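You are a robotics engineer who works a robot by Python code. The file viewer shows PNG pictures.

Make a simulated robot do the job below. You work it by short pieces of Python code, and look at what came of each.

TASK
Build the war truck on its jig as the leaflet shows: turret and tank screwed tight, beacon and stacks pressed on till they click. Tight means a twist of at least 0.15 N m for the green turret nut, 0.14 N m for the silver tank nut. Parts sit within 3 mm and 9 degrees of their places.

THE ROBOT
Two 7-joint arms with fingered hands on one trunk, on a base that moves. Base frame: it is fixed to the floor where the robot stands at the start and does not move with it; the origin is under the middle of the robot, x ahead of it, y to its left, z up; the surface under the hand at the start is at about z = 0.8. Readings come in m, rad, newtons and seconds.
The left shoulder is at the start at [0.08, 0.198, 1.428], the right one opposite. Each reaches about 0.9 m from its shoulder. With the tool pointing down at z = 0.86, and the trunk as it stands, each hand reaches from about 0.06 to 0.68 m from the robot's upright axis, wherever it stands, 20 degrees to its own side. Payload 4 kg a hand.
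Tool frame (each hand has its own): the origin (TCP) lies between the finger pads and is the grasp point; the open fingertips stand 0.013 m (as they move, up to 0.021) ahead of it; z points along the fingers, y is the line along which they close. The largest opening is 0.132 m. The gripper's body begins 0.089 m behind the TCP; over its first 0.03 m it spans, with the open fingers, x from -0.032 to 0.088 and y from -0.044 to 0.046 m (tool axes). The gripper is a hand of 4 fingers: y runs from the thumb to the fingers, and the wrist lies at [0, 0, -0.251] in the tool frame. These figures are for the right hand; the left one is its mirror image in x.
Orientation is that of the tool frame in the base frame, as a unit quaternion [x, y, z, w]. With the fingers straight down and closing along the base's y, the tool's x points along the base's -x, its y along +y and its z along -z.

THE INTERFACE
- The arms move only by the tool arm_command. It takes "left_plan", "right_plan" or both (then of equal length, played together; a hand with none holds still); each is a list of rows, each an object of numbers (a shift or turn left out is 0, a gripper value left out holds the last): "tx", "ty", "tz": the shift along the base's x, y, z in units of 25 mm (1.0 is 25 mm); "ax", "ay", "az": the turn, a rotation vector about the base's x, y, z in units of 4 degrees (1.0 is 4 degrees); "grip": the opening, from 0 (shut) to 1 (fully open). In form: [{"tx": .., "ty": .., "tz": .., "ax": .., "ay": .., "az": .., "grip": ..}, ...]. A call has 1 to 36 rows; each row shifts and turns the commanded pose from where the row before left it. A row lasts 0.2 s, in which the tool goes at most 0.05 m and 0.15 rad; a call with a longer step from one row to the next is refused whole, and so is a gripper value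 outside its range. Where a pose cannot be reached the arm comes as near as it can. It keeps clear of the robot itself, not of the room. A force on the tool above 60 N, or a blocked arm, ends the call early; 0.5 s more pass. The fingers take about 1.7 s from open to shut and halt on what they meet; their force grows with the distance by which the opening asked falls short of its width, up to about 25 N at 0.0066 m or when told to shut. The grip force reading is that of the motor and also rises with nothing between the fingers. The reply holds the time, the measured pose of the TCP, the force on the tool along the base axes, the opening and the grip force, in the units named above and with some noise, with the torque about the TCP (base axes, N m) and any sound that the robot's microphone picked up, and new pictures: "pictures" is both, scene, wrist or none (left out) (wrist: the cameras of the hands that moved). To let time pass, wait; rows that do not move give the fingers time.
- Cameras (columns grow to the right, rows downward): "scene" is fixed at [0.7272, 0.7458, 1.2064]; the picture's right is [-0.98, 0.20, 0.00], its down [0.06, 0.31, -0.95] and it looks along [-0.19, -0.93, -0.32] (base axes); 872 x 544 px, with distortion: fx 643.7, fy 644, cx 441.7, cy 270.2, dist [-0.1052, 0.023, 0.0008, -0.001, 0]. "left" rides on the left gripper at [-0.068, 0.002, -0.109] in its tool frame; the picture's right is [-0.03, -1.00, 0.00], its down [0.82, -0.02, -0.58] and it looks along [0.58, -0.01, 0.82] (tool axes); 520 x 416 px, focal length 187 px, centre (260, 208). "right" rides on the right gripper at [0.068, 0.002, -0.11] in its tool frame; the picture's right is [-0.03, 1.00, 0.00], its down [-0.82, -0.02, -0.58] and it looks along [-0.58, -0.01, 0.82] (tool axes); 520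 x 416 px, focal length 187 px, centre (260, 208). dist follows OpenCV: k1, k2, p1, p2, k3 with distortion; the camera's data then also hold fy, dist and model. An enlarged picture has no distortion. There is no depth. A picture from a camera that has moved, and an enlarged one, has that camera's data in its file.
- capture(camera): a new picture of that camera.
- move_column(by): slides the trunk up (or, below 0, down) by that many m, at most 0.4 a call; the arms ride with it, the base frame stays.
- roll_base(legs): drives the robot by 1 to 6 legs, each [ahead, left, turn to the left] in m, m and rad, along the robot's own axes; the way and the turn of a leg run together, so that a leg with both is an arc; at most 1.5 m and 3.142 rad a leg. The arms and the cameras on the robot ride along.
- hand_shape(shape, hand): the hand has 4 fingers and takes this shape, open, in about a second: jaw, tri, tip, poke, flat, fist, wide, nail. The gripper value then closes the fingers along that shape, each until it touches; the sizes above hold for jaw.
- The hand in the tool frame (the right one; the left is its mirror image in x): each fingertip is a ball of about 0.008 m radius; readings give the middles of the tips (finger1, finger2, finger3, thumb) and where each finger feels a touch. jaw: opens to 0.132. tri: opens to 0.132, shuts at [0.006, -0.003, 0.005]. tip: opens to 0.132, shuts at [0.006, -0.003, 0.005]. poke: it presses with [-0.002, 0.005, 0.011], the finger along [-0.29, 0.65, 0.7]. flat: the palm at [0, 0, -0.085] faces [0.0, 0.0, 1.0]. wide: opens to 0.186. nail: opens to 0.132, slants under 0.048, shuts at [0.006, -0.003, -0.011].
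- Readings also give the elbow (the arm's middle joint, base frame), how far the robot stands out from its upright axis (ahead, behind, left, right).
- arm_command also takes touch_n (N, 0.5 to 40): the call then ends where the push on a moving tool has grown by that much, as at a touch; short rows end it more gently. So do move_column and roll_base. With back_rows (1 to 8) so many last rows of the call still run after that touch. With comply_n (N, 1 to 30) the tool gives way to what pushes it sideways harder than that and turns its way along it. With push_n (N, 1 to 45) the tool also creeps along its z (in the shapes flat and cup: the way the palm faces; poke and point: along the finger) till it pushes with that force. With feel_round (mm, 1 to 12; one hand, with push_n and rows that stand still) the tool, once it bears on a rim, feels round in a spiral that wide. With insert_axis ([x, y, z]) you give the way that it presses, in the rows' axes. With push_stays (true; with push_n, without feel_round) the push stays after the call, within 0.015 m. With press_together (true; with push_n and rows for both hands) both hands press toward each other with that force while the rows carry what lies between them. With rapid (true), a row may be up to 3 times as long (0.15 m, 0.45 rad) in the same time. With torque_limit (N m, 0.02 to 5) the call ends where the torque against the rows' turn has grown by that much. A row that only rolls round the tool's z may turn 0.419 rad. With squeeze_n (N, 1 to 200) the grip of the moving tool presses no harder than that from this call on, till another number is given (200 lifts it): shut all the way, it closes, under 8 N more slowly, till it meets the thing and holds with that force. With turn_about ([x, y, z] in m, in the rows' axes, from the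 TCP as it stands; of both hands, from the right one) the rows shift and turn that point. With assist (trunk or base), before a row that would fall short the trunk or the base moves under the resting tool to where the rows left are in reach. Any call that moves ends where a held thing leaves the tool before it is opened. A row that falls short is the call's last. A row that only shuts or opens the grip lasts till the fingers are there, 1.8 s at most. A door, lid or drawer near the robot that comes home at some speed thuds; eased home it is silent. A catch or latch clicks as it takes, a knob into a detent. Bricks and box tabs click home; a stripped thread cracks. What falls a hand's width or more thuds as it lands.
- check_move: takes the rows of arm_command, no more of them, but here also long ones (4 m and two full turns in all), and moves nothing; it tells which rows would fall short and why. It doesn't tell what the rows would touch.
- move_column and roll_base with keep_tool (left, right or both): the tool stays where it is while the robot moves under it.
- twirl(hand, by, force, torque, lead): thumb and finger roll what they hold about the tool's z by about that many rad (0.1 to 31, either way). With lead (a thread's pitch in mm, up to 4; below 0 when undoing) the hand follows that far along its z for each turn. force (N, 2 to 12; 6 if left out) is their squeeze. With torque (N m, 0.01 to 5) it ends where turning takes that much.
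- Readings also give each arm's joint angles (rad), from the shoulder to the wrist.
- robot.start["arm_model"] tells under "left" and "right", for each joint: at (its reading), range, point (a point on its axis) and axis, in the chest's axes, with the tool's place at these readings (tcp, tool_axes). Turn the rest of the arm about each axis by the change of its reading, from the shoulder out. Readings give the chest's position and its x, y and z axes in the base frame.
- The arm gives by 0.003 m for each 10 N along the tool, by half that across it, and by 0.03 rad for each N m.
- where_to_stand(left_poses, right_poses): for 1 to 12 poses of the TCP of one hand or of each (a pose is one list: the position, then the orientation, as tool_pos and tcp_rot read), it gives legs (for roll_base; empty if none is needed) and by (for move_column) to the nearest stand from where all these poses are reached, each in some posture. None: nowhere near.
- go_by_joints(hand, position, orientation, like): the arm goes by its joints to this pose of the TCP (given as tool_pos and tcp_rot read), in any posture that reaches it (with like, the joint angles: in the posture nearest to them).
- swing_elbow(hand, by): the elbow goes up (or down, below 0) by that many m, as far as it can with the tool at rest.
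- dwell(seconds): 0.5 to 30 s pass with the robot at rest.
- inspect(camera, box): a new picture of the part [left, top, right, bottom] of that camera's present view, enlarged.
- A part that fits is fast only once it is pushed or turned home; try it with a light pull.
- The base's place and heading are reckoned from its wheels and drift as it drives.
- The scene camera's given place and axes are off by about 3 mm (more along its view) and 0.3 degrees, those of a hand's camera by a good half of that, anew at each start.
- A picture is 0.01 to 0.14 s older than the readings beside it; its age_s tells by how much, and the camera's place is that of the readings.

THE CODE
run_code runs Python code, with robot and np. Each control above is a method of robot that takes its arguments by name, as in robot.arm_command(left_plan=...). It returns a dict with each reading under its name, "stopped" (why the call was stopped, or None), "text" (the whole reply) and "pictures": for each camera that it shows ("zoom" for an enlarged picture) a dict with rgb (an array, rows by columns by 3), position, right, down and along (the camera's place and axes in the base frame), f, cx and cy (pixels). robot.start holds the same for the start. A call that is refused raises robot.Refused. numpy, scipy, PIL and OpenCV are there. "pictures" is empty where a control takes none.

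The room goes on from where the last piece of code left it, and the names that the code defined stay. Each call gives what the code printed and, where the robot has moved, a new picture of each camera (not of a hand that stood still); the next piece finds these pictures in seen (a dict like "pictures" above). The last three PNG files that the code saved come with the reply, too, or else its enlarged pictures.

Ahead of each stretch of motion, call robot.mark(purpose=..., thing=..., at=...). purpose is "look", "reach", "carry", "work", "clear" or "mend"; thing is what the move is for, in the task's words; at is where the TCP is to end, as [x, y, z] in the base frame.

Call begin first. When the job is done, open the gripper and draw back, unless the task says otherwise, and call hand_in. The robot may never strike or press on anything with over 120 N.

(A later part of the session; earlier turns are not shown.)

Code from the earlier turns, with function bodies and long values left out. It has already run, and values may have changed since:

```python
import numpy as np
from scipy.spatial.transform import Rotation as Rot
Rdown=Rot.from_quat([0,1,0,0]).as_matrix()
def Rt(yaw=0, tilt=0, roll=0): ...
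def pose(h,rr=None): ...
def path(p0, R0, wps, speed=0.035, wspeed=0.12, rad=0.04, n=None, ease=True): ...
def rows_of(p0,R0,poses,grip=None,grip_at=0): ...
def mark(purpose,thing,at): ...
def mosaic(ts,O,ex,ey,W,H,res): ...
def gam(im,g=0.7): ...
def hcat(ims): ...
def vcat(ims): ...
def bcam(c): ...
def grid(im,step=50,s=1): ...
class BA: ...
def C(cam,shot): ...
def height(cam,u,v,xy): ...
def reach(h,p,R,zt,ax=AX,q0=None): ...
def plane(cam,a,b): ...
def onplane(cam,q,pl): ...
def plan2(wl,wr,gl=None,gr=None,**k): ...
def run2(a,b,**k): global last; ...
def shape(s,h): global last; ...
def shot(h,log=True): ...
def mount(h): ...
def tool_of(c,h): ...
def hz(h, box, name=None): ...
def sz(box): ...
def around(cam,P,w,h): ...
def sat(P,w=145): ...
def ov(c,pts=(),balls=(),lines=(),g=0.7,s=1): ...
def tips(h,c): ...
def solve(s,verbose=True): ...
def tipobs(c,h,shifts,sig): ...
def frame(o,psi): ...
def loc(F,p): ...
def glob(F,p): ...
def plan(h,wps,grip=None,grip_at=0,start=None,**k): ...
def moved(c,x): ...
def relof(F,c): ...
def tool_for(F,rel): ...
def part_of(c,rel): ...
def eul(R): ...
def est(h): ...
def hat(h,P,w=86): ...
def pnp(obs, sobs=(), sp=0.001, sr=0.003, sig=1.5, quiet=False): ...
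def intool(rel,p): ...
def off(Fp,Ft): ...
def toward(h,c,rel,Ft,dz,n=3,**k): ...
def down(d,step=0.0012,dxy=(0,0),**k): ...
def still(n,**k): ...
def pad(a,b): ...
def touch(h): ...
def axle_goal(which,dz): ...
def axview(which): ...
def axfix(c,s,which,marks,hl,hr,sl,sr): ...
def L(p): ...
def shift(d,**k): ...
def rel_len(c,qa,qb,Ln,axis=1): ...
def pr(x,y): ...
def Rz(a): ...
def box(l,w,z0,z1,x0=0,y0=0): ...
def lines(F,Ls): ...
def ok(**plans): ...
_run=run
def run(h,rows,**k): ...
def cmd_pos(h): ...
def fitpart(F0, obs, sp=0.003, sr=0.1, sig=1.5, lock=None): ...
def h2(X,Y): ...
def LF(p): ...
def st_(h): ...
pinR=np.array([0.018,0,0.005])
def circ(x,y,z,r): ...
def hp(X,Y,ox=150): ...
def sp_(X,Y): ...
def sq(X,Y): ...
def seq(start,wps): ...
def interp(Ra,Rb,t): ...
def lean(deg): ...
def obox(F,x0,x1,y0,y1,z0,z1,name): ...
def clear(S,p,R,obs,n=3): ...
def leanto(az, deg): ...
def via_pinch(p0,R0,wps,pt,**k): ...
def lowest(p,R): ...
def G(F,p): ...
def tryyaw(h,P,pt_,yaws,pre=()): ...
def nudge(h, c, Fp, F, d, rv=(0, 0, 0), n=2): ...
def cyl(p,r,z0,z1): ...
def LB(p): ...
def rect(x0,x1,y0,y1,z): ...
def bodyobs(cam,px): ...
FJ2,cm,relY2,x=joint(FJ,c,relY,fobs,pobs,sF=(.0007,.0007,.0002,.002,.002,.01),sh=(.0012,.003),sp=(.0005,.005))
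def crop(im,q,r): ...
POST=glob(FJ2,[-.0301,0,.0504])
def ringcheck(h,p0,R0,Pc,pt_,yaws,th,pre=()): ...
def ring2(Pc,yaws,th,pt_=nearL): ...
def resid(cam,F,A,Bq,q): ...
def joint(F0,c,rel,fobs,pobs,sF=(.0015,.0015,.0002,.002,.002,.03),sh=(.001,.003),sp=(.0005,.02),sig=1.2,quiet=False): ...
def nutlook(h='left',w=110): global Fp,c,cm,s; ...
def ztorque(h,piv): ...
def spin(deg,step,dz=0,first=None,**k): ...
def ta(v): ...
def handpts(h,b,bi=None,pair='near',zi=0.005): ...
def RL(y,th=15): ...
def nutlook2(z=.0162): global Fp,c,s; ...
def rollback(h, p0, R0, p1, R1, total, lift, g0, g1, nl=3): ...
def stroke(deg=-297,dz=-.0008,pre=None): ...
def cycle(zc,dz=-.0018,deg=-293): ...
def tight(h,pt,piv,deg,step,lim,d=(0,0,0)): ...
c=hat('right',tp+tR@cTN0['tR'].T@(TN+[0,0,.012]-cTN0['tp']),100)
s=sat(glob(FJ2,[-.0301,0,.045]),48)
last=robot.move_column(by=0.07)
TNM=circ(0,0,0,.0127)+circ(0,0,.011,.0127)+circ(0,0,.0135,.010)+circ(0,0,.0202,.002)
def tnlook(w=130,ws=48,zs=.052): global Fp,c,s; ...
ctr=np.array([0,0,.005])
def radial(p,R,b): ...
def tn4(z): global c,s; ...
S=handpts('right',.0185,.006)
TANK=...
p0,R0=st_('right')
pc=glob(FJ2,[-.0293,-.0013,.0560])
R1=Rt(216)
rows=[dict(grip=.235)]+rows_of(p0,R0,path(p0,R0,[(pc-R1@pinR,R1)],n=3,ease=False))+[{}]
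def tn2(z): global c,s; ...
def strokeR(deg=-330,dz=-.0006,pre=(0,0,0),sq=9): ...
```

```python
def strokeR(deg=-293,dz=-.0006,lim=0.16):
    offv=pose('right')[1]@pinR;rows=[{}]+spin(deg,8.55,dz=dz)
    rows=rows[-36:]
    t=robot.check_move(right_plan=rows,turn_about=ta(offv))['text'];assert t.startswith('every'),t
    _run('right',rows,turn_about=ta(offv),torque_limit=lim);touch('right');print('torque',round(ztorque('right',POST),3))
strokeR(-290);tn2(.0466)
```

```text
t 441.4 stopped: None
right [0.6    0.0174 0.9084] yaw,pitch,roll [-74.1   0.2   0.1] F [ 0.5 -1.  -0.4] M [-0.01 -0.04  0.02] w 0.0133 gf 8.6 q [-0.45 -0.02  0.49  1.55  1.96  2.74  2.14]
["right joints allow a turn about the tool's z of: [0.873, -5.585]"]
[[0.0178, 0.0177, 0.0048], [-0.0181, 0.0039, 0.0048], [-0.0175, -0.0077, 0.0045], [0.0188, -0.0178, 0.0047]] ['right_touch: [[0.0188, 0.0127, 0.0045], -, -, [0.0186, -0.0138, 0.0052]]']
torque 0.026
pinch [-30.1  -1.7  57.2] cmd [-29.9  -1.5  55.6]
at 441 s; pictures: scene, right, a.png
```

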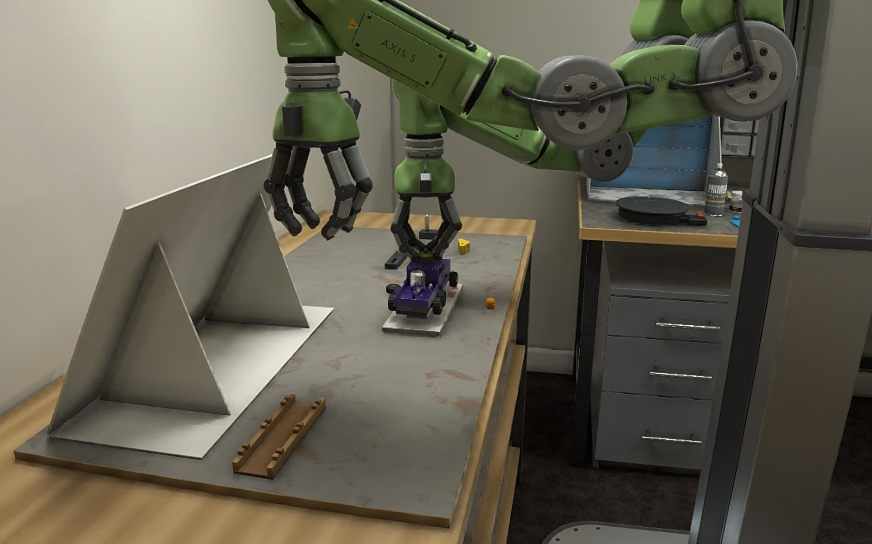

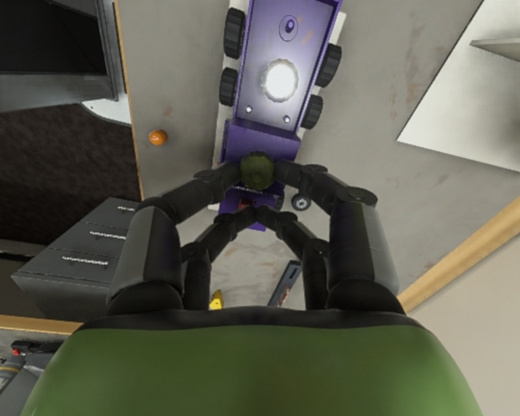

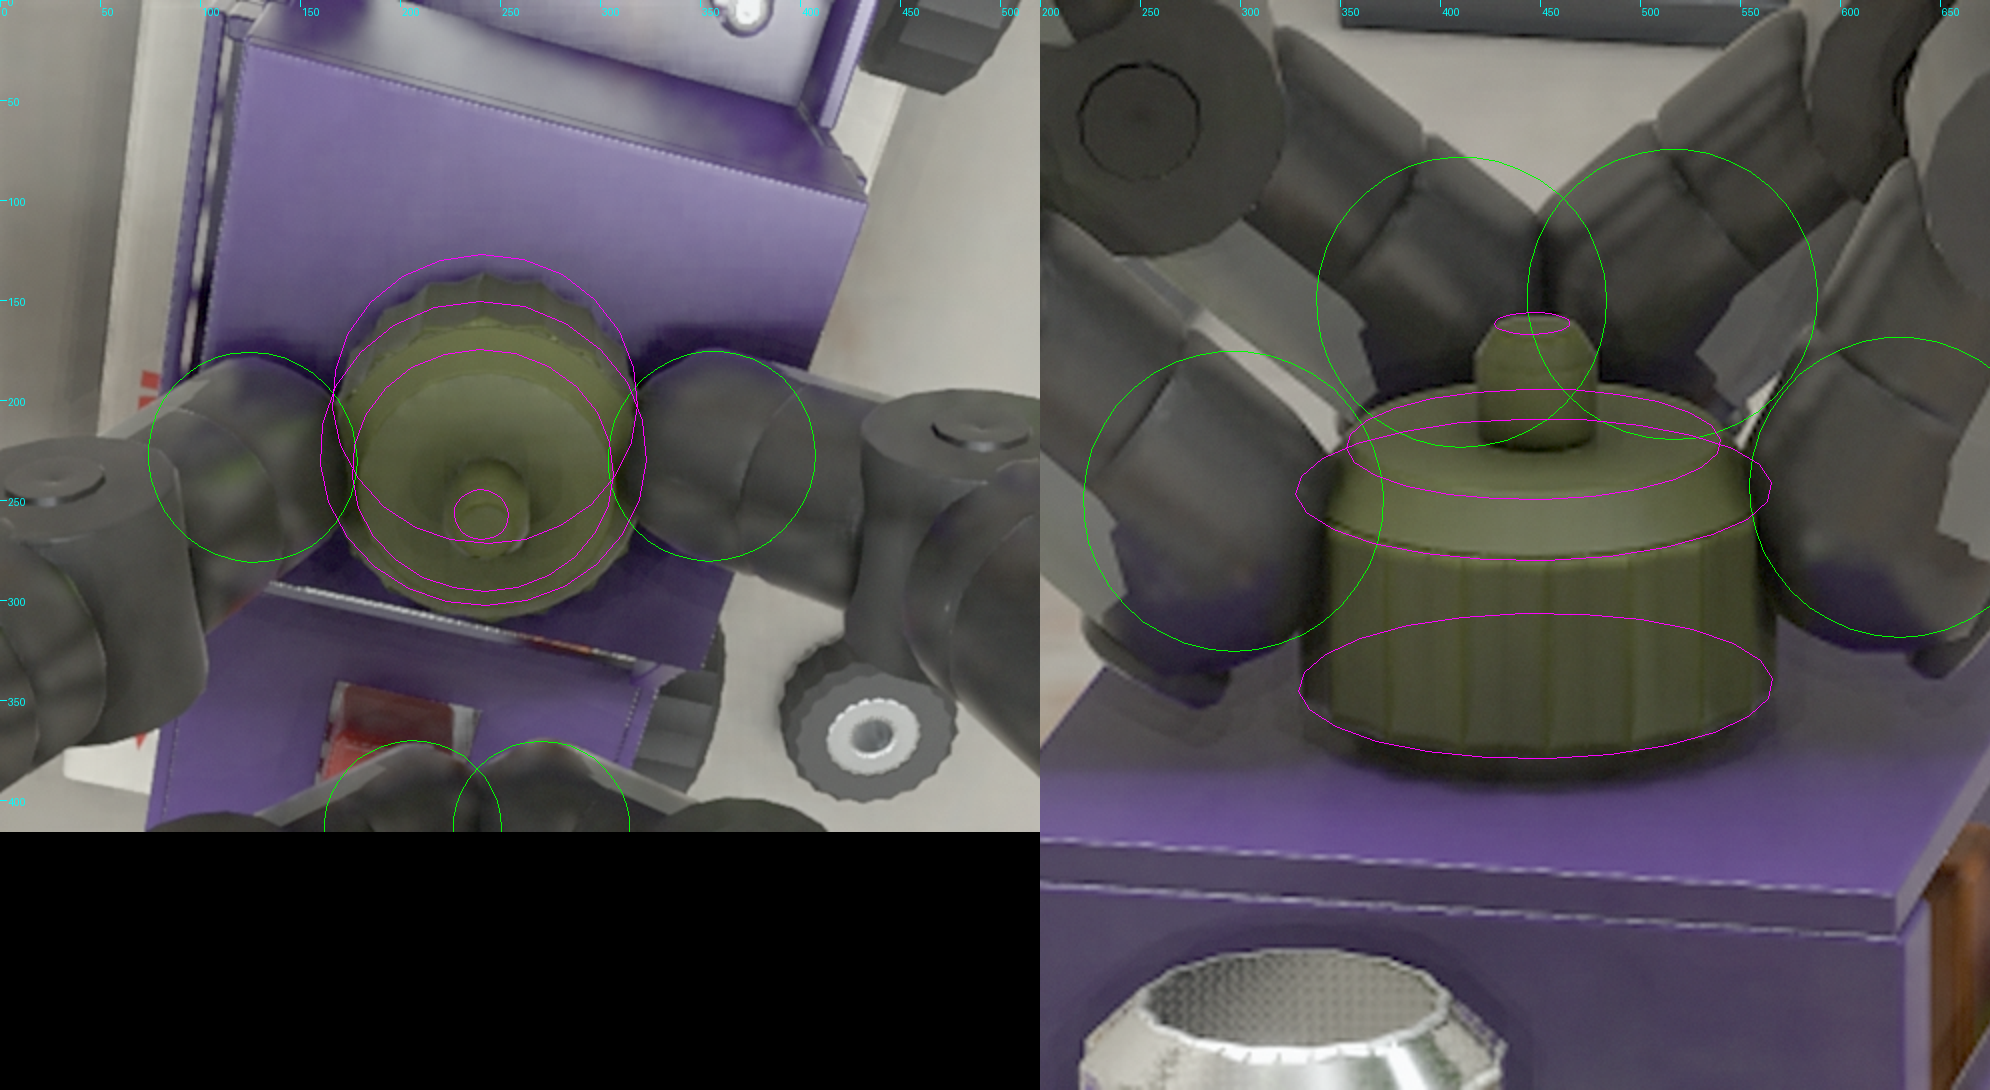

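```python
def backR(y1,xy=(-.0297,-.0021),z=.0556,g=.245):
    p0,R0=st_('right');y0=Rot.from_matrix(R0@Rdown.T).as_euler('zyx',degrees=True)[0]
    if y0>y1: y0-=360
    if y1-y0>360: y0+=360
    pc=glob(FJ2,[xy[0],xy[1],z]);f0=p0+R0@pinR;ps=[]
    tot=y1-y0
    if tot<120:
        ps=via_pinch(p0,R0,[(pc,Rt(y1))],pinR,wspeed=.14)
    else:
        for t,dy in((.45,4),(1,12)):
            R=Rt(y0+dy);ps.append((f0+(pc+[0,0,.001]-f0)*t-R@(pinR+(ctr-pinR)*t),R))
        a,b=y0+12,y1-19;n=int(np.ceil((b-a)/23))
        for i in range(n): R=Rt(a+(b-a)*(i+1)/n);ps.append((pc+[0,0,.001]-R@ctr,R))
        for t,dy in((.42,11),(.8,3.5),(1,0)):
            R=Rt(y1-dy);ps.append((pc+np.array([0,0,.001])*(1-t)-R@(ctr+(pinR-ctr)*t),R))
    rows=[dict(grip=g),{}]+rows_of(p0,R0,ps)
    mark('work','turret nut',ps[-1][0])
    run('right',rows);touch('right')
def pinchR(sq=9,pre=(0,0,0)):
    _run('right',[dict(shift(pre),grip=0.0) if any(pre) else dict(grip=0.0)],squeeze_n=sq);touch('right')
backR(212)
if not last['stopped']:
    print((loc(FJ2,pose('right')[0]+pose('right')[1]@pinR)*1000).round(1))
    pinchR();strokeR(-290);tn2(.0460)
```

```text
t 446.4 stopped: None
right [0.5804 0.0224 0.9056] yaw,pitch,roll [-147.7   -0.2   -0. ] F [ 0.7 -0.3 -0.4] M [-0.01  0.03 -0.02] w 0.0327 gf 0.1 q [-0.49 -0.46  1.32  0.94  2.33  2.25 -2.44]
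["right joints allow a turn about the tool's z of: [5.934, -0.698]"]
[[0.0183, 0.0242, 0.0051], [-0.0182, 0.0237, 0.0054], [-0.0187, -0.0243, 0.0052], [0.0188, -0.0239, 0.005]] []
[-28.3  -1.7  54.8]
t 447.6 stopped: None
right [0.5805 0.0221 0.9056] yaw,pitch,roll [-147.9   -0.1   -0.1] F [-0.1 -1.4 -0.3] M [ 0.01  0.   -0.02] w 0.0178 gf 0.1 q [-0.49 -0.46  1.32  0.94  2.33  2.25 -2.44]
["right joints allow a turn about the tool's z of: [5.934, -0.698]"]
[[0.0173, 0.0189, 0.0063], [-0.018, 0.0091, 0.0066], [-0.0184, -0.0109, 0.0047], [0.0189, -0.0229, 0.0053]] ['right_touch: [[0.018, 0.0122, 0.0061], -, -, -]']
t 455.2 stopped: None
right [0.598  0.015  0.9068] yaw,pitch,roll [-77.7   0.1  -0.1] F [ 0.5 -0.6  0.4] M [-0.06 -0.08  0.03] w 0.0149 gf 8.9 q [-0.45 -0.    0.45  1.58  1.96  2.73  2.21]
["right joints allow a turn about the tool's z of: [0.873, -5.585]"]
[[0.0181, 0.0167, 0.0045], [-0.0185, 0.0041, 0.004], [-0.019, -0.0074, 0.0041], [0.018, -0.0193, 0.005]] ['right_touch: [[0.0176, 0.0125, 0.0047], -, -, [0.0186, -0.0136, 0.0049]]']
torque 0.038
pinch [-29.3  -2.1  56.1] cmd [-29.8  -2.   55.9]
at 455 s; pictures: scene, right, a.png
```

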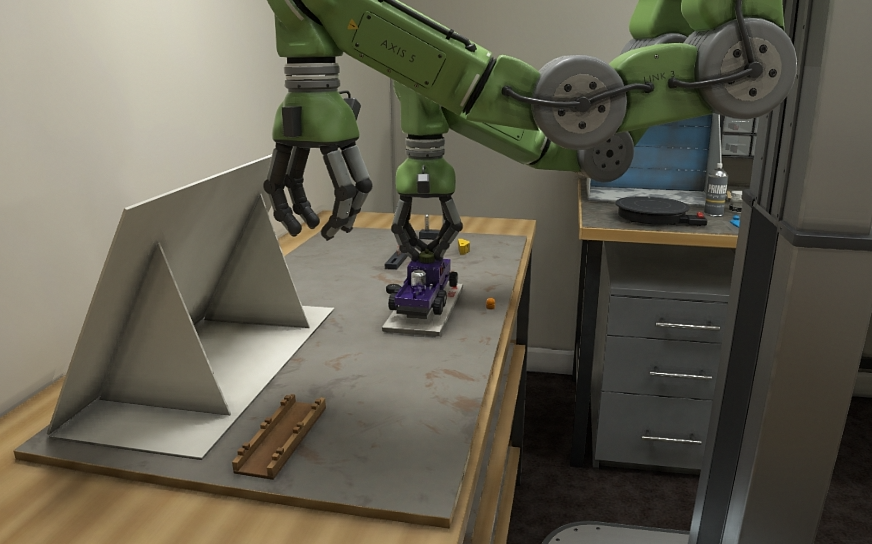

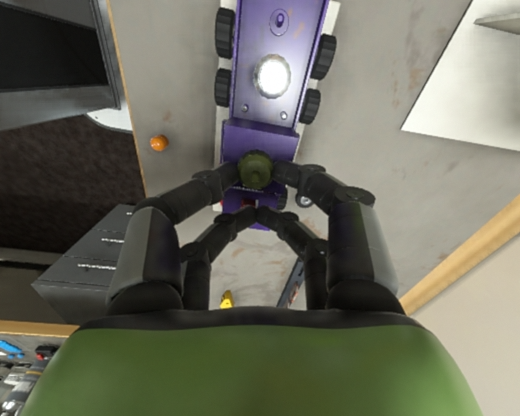

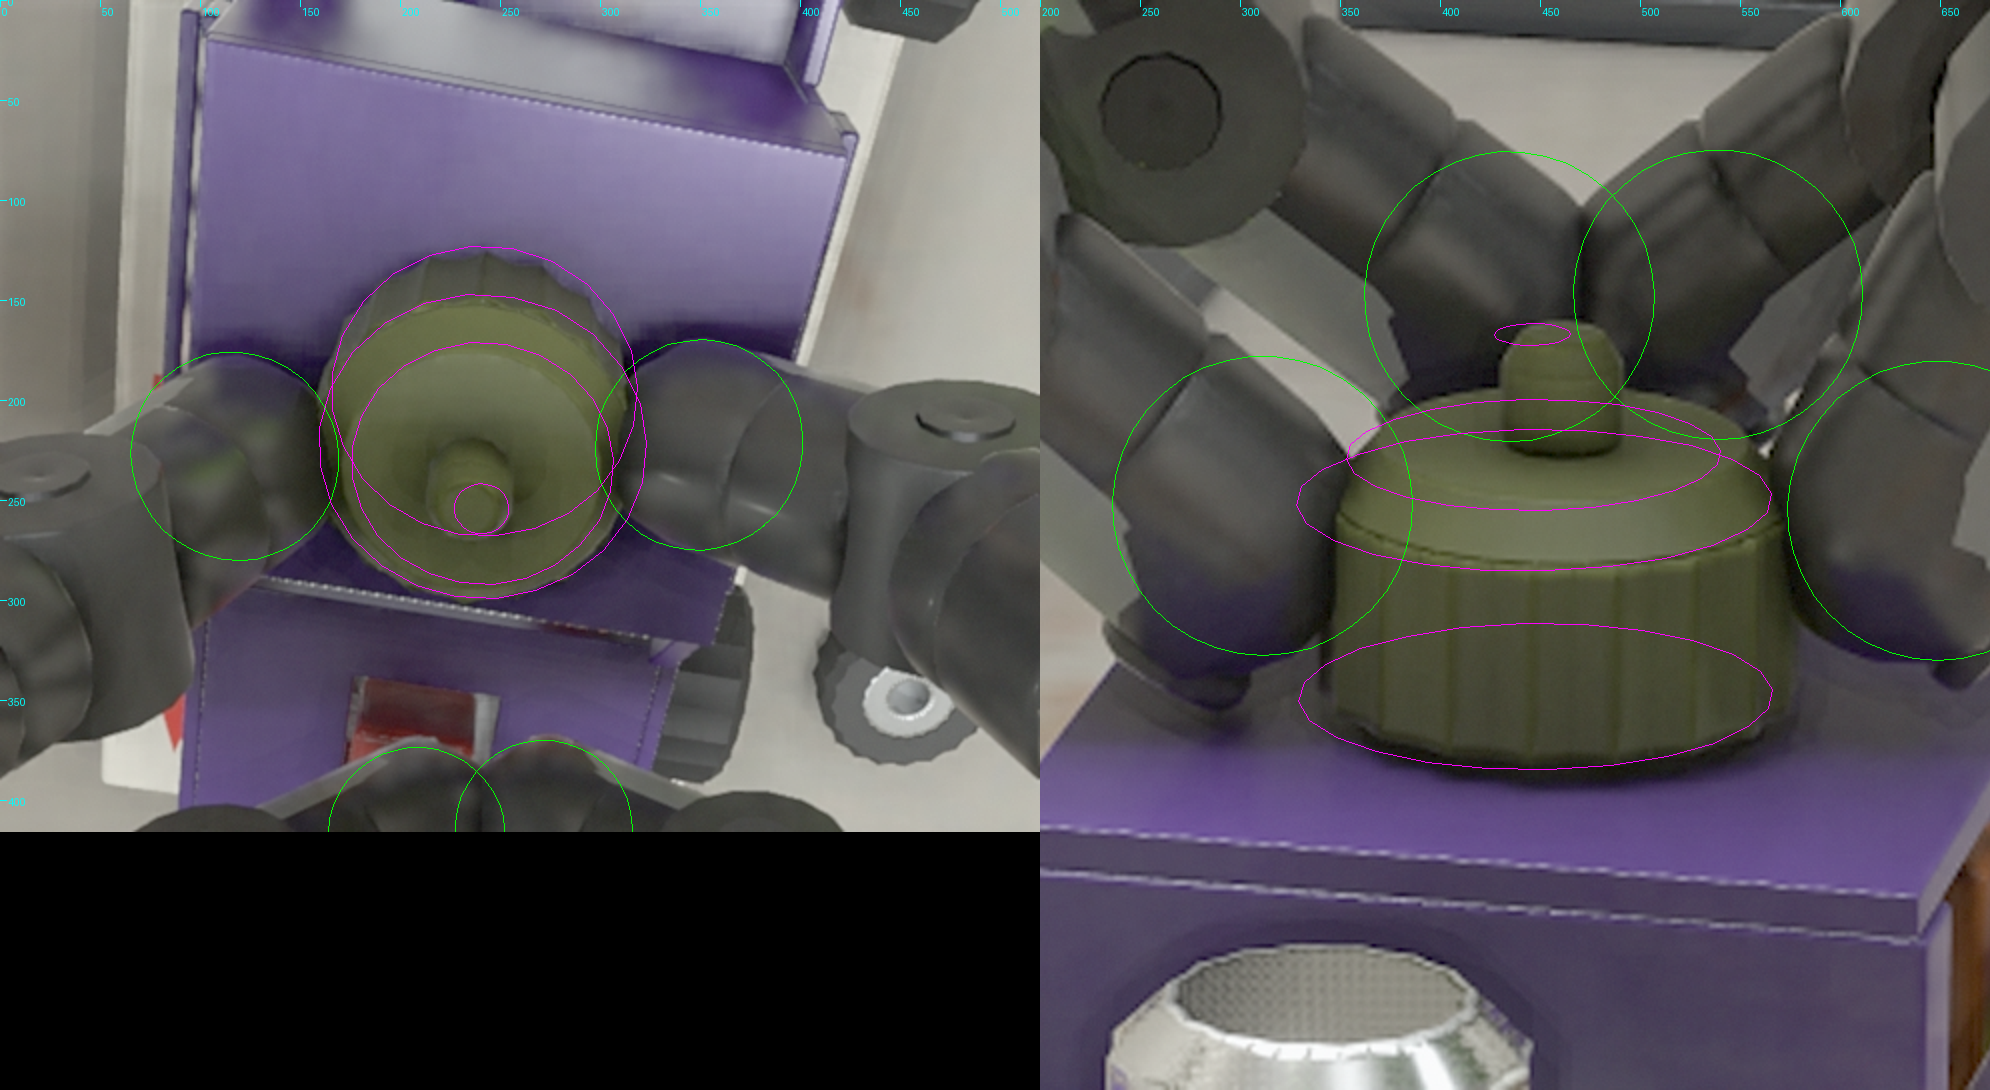

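```python
backR(212,xy=(-.0297,-.0010),z=.0556)
if not last['stopped']:
    print((loc(FJ2,pose('right')[0]+pose('right')[1]@pinR)*1000).round(1))
    pinchR();strokeR(-290,dz=-.0009);tn2(.0455)
```

```text
t 460.4 stopped: None
right [0.5821 0.0242 0.9078] yaw,pitch,roll [-148.3   -0.3   -0.3] F [ 0.1  0.  -0.4] M [-0.01  0.02 -0.02] w 0.0335 gf 0.2 q [-0.49 -0.44  1.28  0.96  2.32  2.26 -2.44]
["right joints allow a turn about the tool's z of: [5.934, -0.698]"]
[[0.0181, 0.0254, 0.0048], [-0.0178, 0.0239, 0.0043], [-0.0176, -0.024, 0.0046], [0.0171, -0.0241, 0.0045]] []
[-29.9   0.2  57. ]
t 461.4 stopped: None
right [0.582  0.0243 0.9077] yaw,pitch,roll [-148.4   -0.2   -0.3] F [-0.2  0.3 -0.2] M [-0.02 -0.01 -0.03] w 0.0197 gf 0.1 q [-0.49 -0.44  1.28  0.96  2.32  2.26 -2.44]
["right joints allow a turn about the tool's z of: [5.934, -0.698]"]
[[0.0182, 0.0196, 0.0061], [-0.0185, 0.0126, 0.0055], [-0.0181, -0.0141, 0.0062], [0.0181, -0.0213, 0.005]] []
t 469.1 stopped: None
right [0.5993 0.0165 0.9067] yaw,pitch,roll [-78.3  -0.4  -0.2] F [0.6 2.4 0.1] M [-0.01  0.01  0.  ] w 0.015 gf 9.2 q [-0.45  0.03  0.38  1.63  1.95  2.74  2.21]
["right joints allow a turn about the tool's z of: [0.873, -5.76]"]
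[[0.018, 0.0178, 0.0047], [-0.0186, 0.0044, 0.004], [-0.0186, -0.0056, 0.0041], [0.0179, -0.0179, 0.0048]] ['right_touch: [[0.0186, 0.0135, 0.0058], -, -, [0.0169, -0.0128, 0.0045]]']
torque 0.016
pinch [-30.5  -1.2  55.8] cmd [-29.5  -1.3  55.6]
at 469 s; pictures: scene, a.png
```

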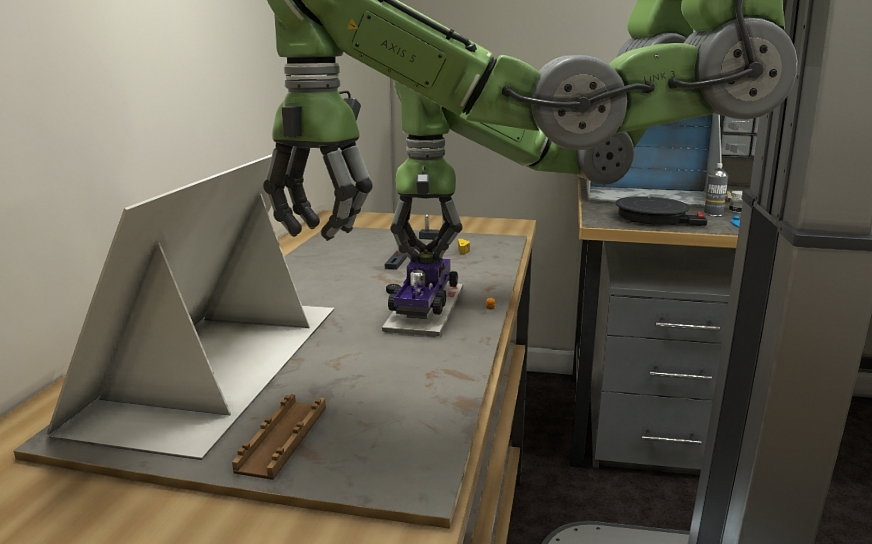

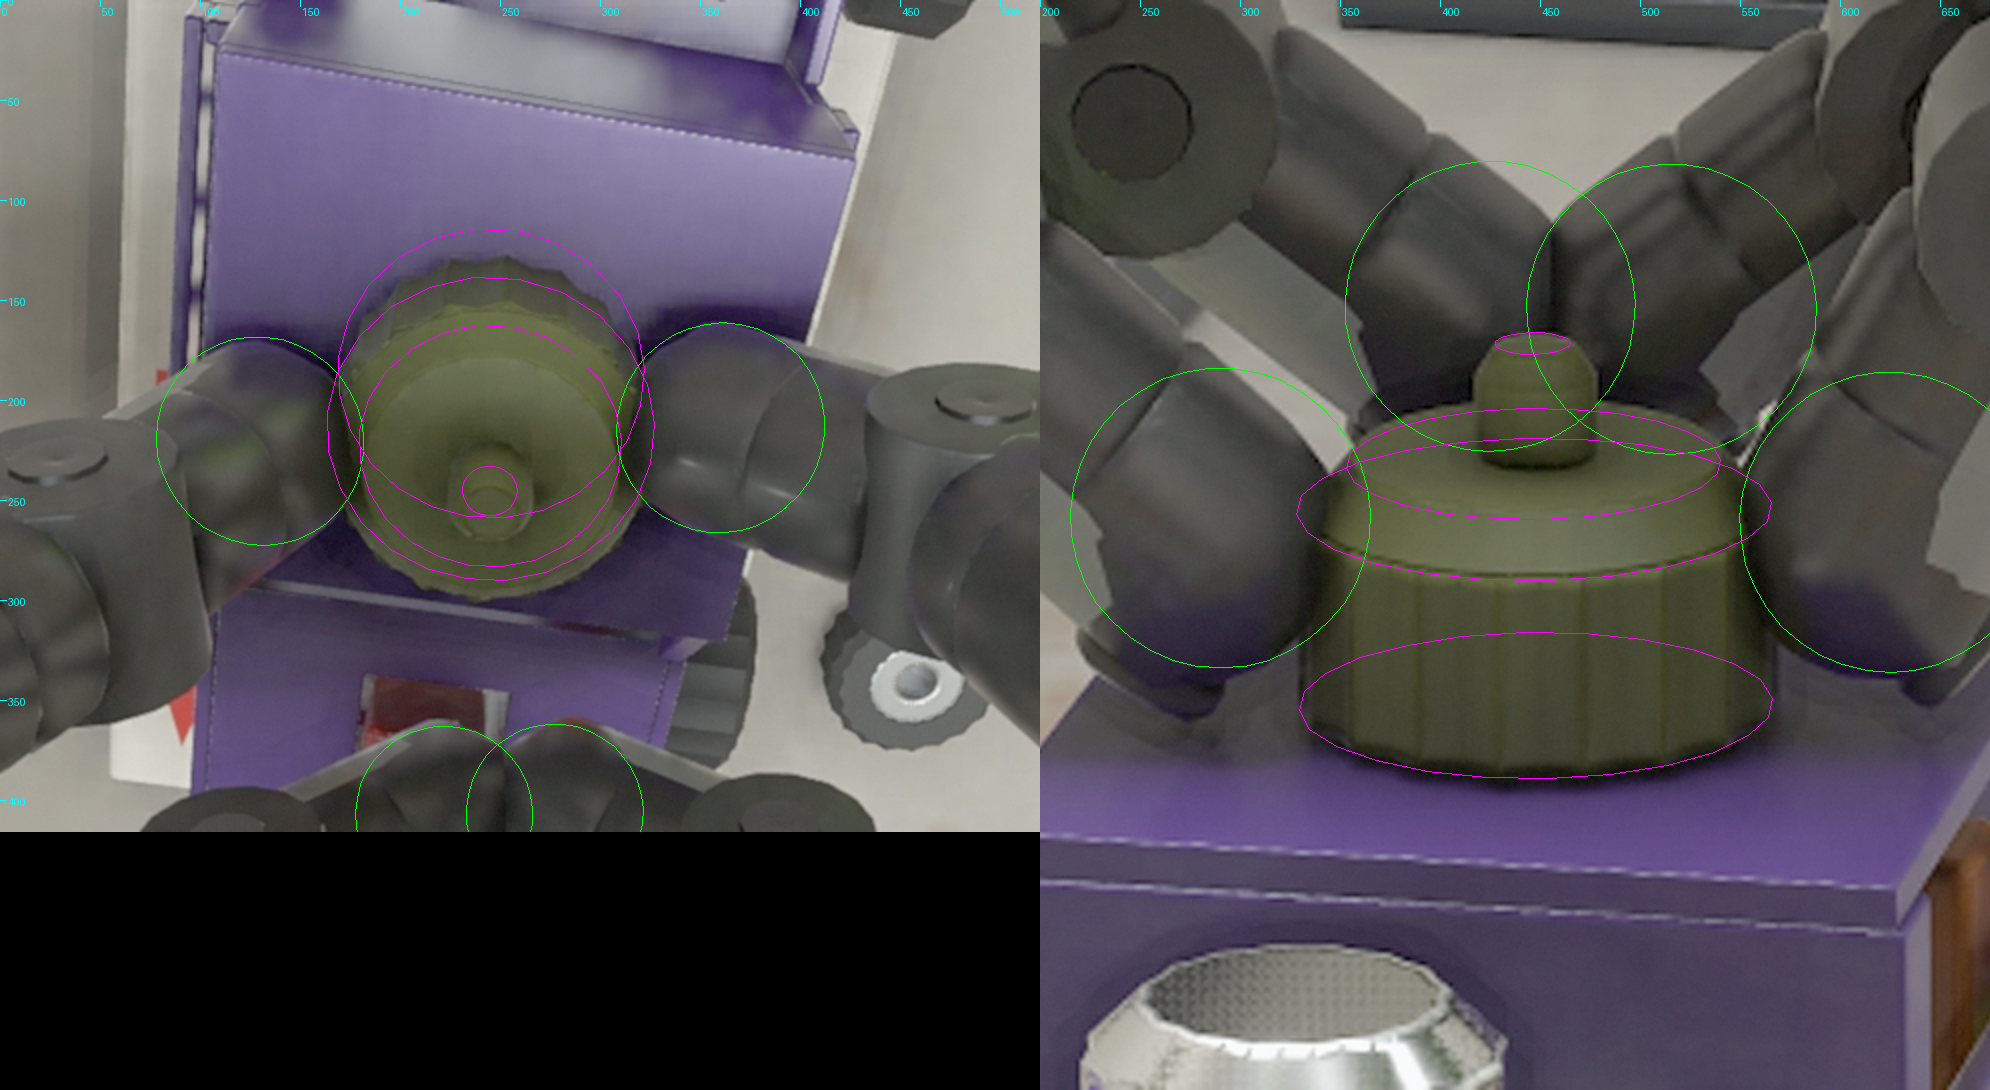

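```python
backR(212,xy=(-.0290,-.0012),z=.0552)
if not last['stopped']:
    print((loc(FJ2,pose('right')[0]+pose('right')[1]@pinR)*1000).round(1))
    pinchR();strokeR(-290,dz=-.0008,lim=.13);tn2(.0450)
```

```text
t 474.2 stopped: None
right [0.5804 0.0223 0.9062] yaw,pitch,roll [-147.9    0.    -0. ] F [-0.  -0.7 -0.7] M [ 0.02 -0.01  0.  ] w 0.0325 gf 0.0 q [-0.48 -0.44  1.24  1.    2.32  2.28 -2.47]
["right joints allow a turn about the tool's z of: [5.934, -0.698]"]
[[0.0188, 0.0241, 0.0053], [-0.0181, 0.0238, 0.0058], [-0.018, -0.0243, 0.0059], [0.0179, -0.0239, 0.0049]] []
[-28.2  -1.6  55.4]
t 475.4 stopped: None
right [0.5802 0.0222 0.9063] yaw,pitch,roll [-148.2    0.3   -0. ] F [ 0.4 -0.4 -0.8] M [ 0.01  0.02 -0.01] w 0.0167 gf 0.0 q [-0.48 -0.44  1.24  1.    2.31  2.28 -2.46]
["right joints allow a turn about the tool's z of: [5.934, -0.698]"]
[[0.0179, 0.0195, 0.006], [-0.0184, 0.0101, 0.0056], [-0.0178, -0.009, 0.0065], [0.0178, -0.0222, 0.0057]] ['right_touch: [[0.019, 0.0109, 0.0068], -, -, -]']
t 482.9 stopped: None
right [0.5999 0.0131 0.9052] yaw,pitch,roll [-78.1  -0.    0.3] F [ 0.7  1.4 -0.5] M [-0.05 -0.02 -0.02] w 0.0153 gf 8.7 q [-0.44  0.04  0.35  1.65  1.94  2.76  2.18]
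["right joints allow a turn about the tool's z of: [0.873, -5.585]"]
[[0.0189, 0.0167, 0.0052], [-0.0179, 0.0064, 0.0036], [-0.0177, -0.0033, 0.004], [0.0186, -0.0189, 0.0052]] ['right_touch: [[0.0191, 0.0119, 0.0046], -, -, [0.0187, -0.0137, 0.0045]]']
torque -0.001
pinch [-27.6  -1.2  54.6] cmd [-28.2  -1.1  55.2]
at 483 s; pictures: scene, a.png
```

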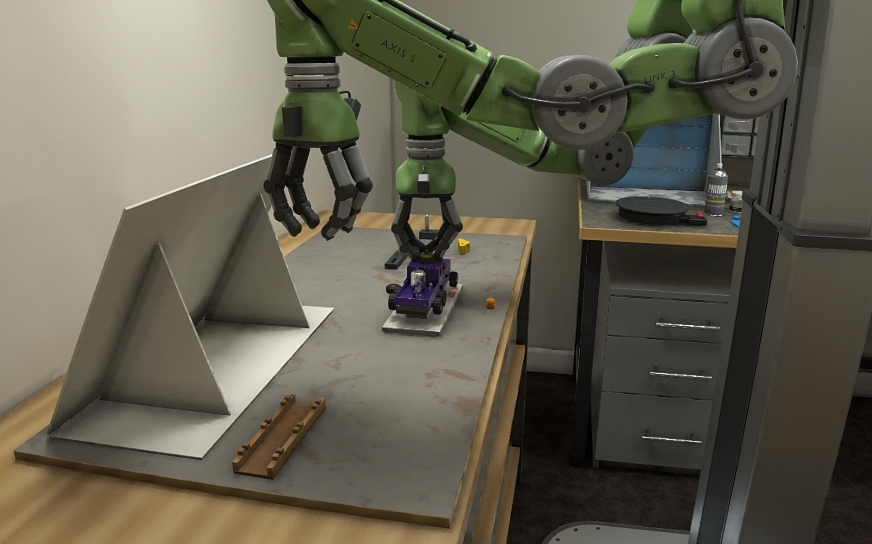

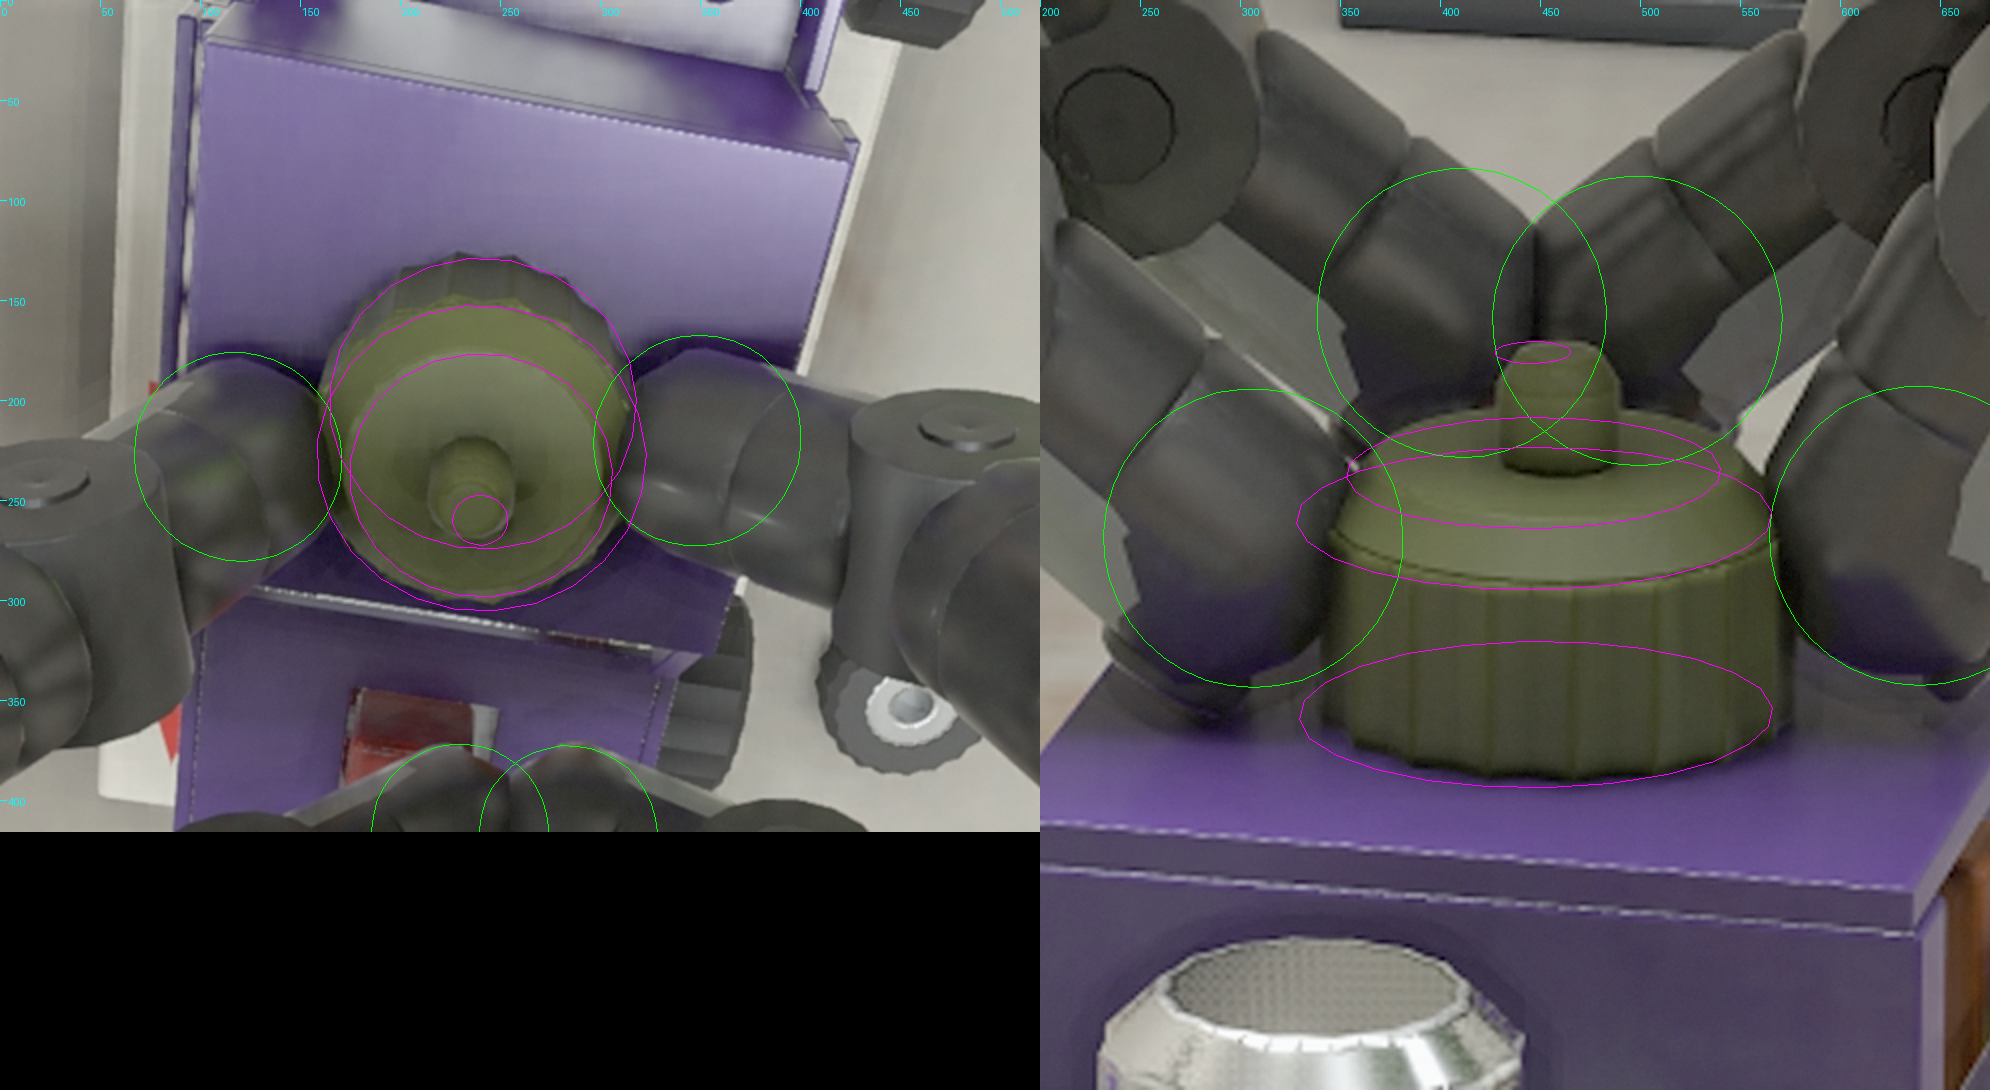

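```python
backR(212,xy=(-.0293,-.0006),z=.0550)
print((loc(FJ2,pose('right')[0]+pose('right')[1]@pinR)*1000).round(1))
tn2(.045)
```

```text
t 488.1 stopped: None
right [0.5823 0.0231 0.905 ] yaw,pitch,roll [-147.7    0.4    0.3] F [-0.2 -1.   0.5] M [-0.03 -0.03 -0.01] w 0.0332 gf 0.0 q [-0.48 -0.43  1.25  0.99  2.32  2.28 -2.47]
["right joints allow a turn about the tool's z of: [5.934, -0.698]"]
[[0.0177, 0.0243, 0.0052], [-0.0182, 0.0241, 0.0047], [-0.0186, -0.024, 0.0048], [0.0184, -0.0238, 0.0045]] []
[-29.    0.3  54.1]
pinch [-29.5  -0.2  55.2] cmd [-29.8  -0.5  54.7]
at 488 s; pictures: scene, right, a.png
```

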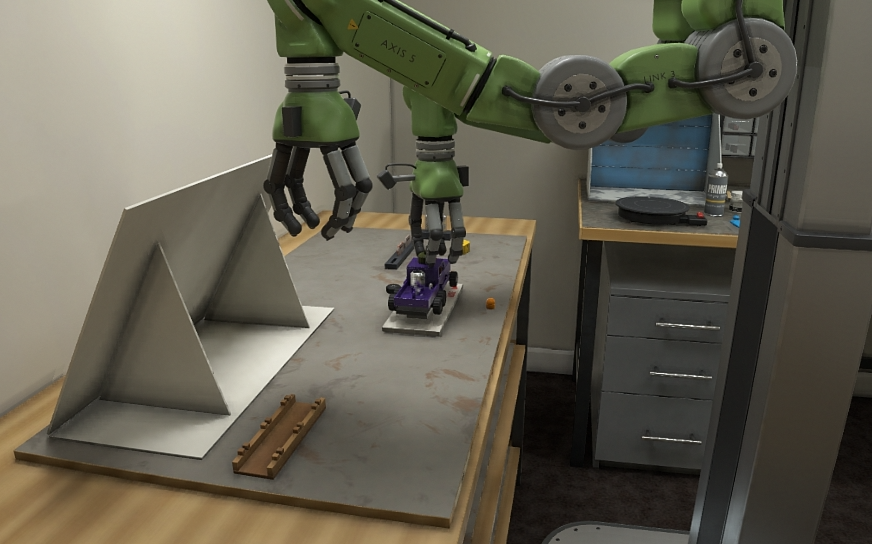

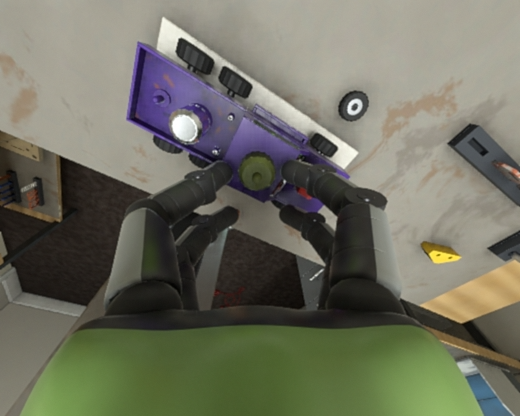

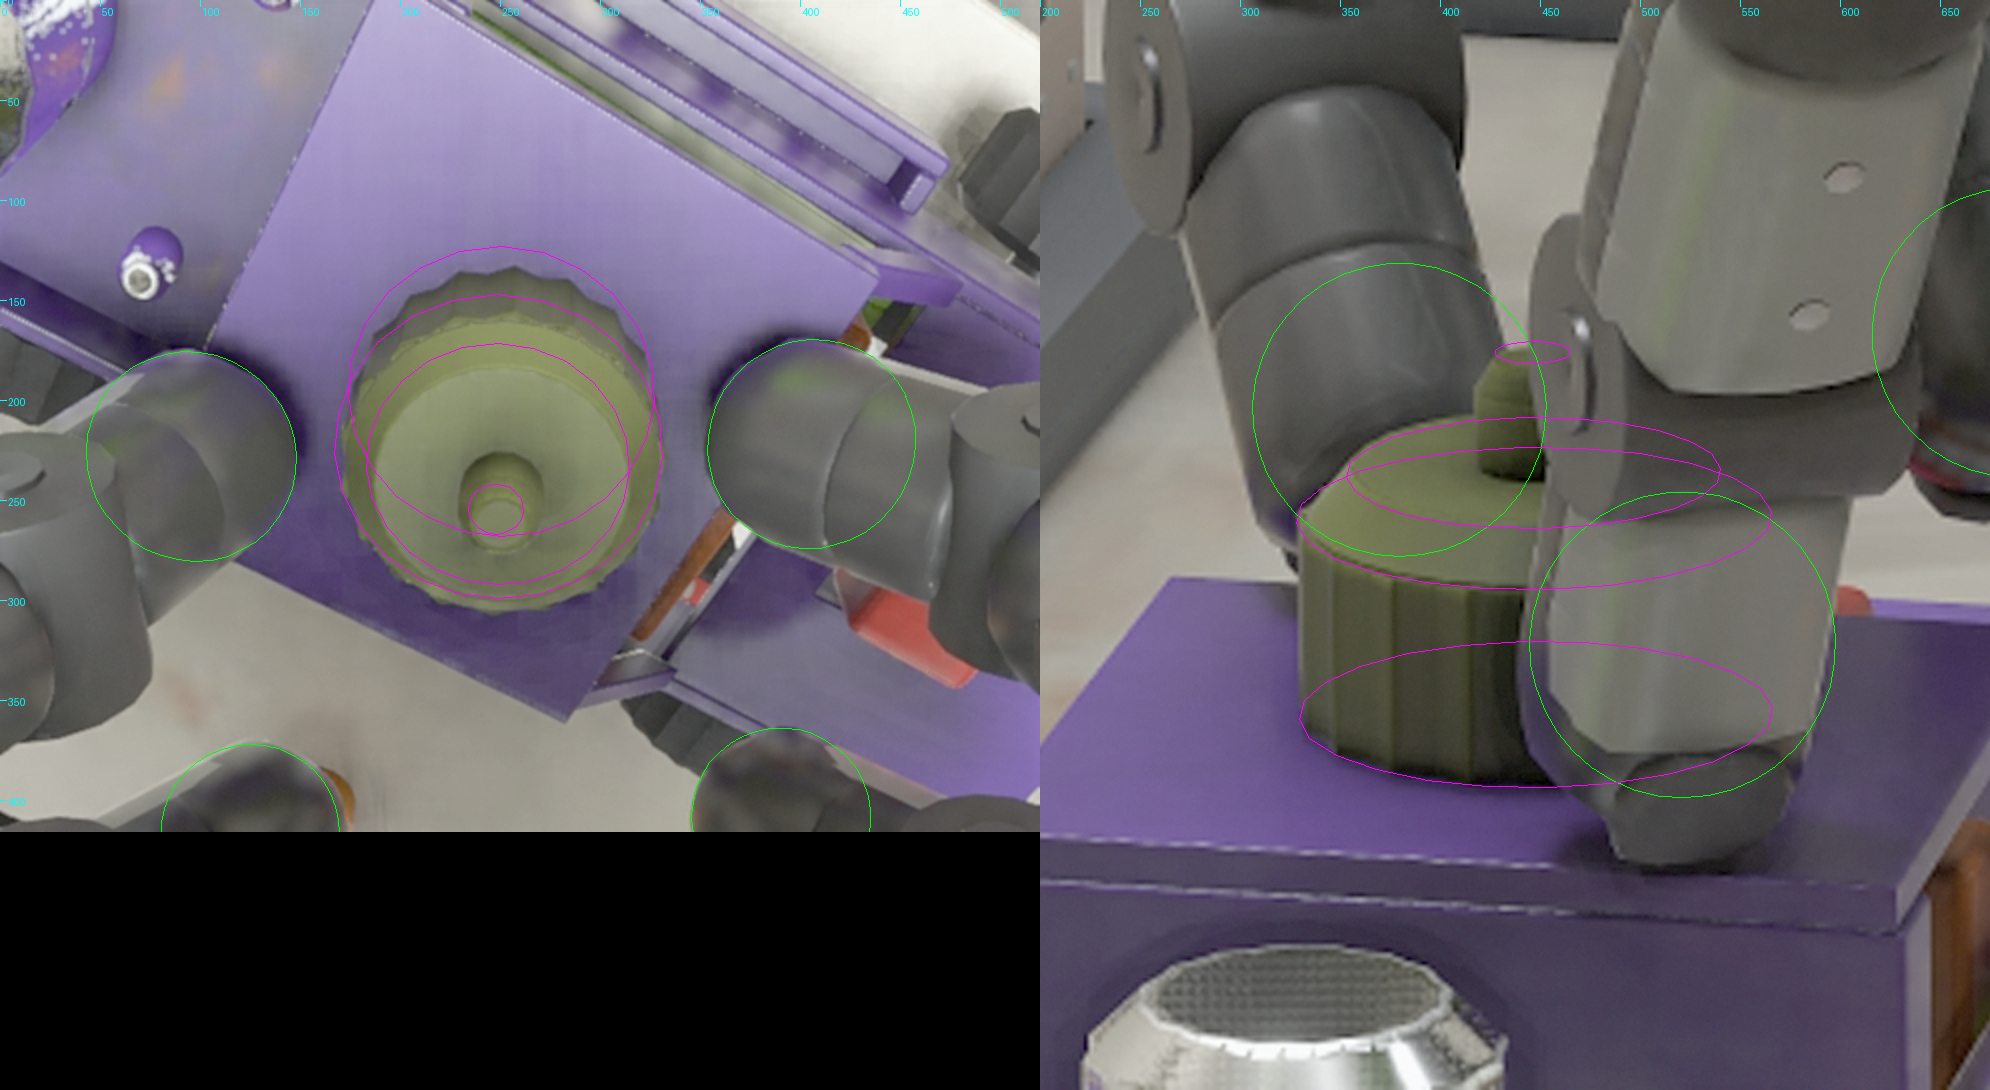

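```python
_run('right',[dict(shift([-.0004,-.0003,0]),grip=0.0),{},{},{},{},{}],squeeze_n=20);touch('right');print('bias',round(ztorque('right',POST),3))
offv=pose('right')[1]@(pinR+[-.0006,0,0]);rows=spin(-200,6,dz=-.0005);rows[0]['tz']-=.0005/.025;rows[1]['tz']-=.0004/.025
_run('right',rows,turn_about=ta(offv),torque_limit=0.11);touch('right');print('torque',round(ztorque('right',POST),3))
tn2(.0446)
```

```text
t 490.2 stopped: None
right [0.5804 0.0244 0.9051] yaw,pitch,roll [-147.9    0.4    0.3] F [ 0.2 -0.5 -0.1] M [ 0.04 -0.02  0.03] w 0.0144 gf 20.5 q [-0.48 -0.43  1.25  0.99  2.33  2.28 -2.47]
["right joints allow a turn about the tool's z of: [5.934, -0.698]"]
[[0.0178, 0.0178, 0.0047], [-0.0178, 0.0053, 0.0039], [-0.0176, -0.0045, 0.0048], [0.018, -0.0164, 0.0044]] ['right_touch: [[0.0174, 0.0131, 0.0041], -, -, [0.0196, -0.0131, 0.0045]]']
bias 0.04
t 495.8 stopped: stopped in row 23 (right hand): the torque grew by the amount asked; the commanded pose is now the measured one
right [0.5971 0.0503 0.9049] yaw,pitch,roll [86.2  0.  -0. ] F [ 1.  -0.4 -0.4] M [ 0.02 -0.01  0.07] w 0.0145 gf 20.5 q [-0.53 -0.16  0.86  1.2   2.21  2.44 -0.34]
["right joints allow a turn about the tool's z of: [3.665, -2.967]", 'stopped in row 23 (right hand): the torque grew by the amount asked; the commanded pose is now the measured one']
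[[0.0178, 0.0178, 0.0047], [-0.0178, 0.0053, 0.0039], [-0.0176, -0.0045, 0.0048], [0.018, -0.0164, 0.0044]] ['right_touch: [[0.0183, 0.0134, 0.0037], -, -, [0.018, -0.0124, 0.005]]']
torque 0.053
pinch [-28.7  -1.3  53.9] cmd [-28.8  -1.4  54. ]
at 496 s; pictures: scene, right, a.png
```

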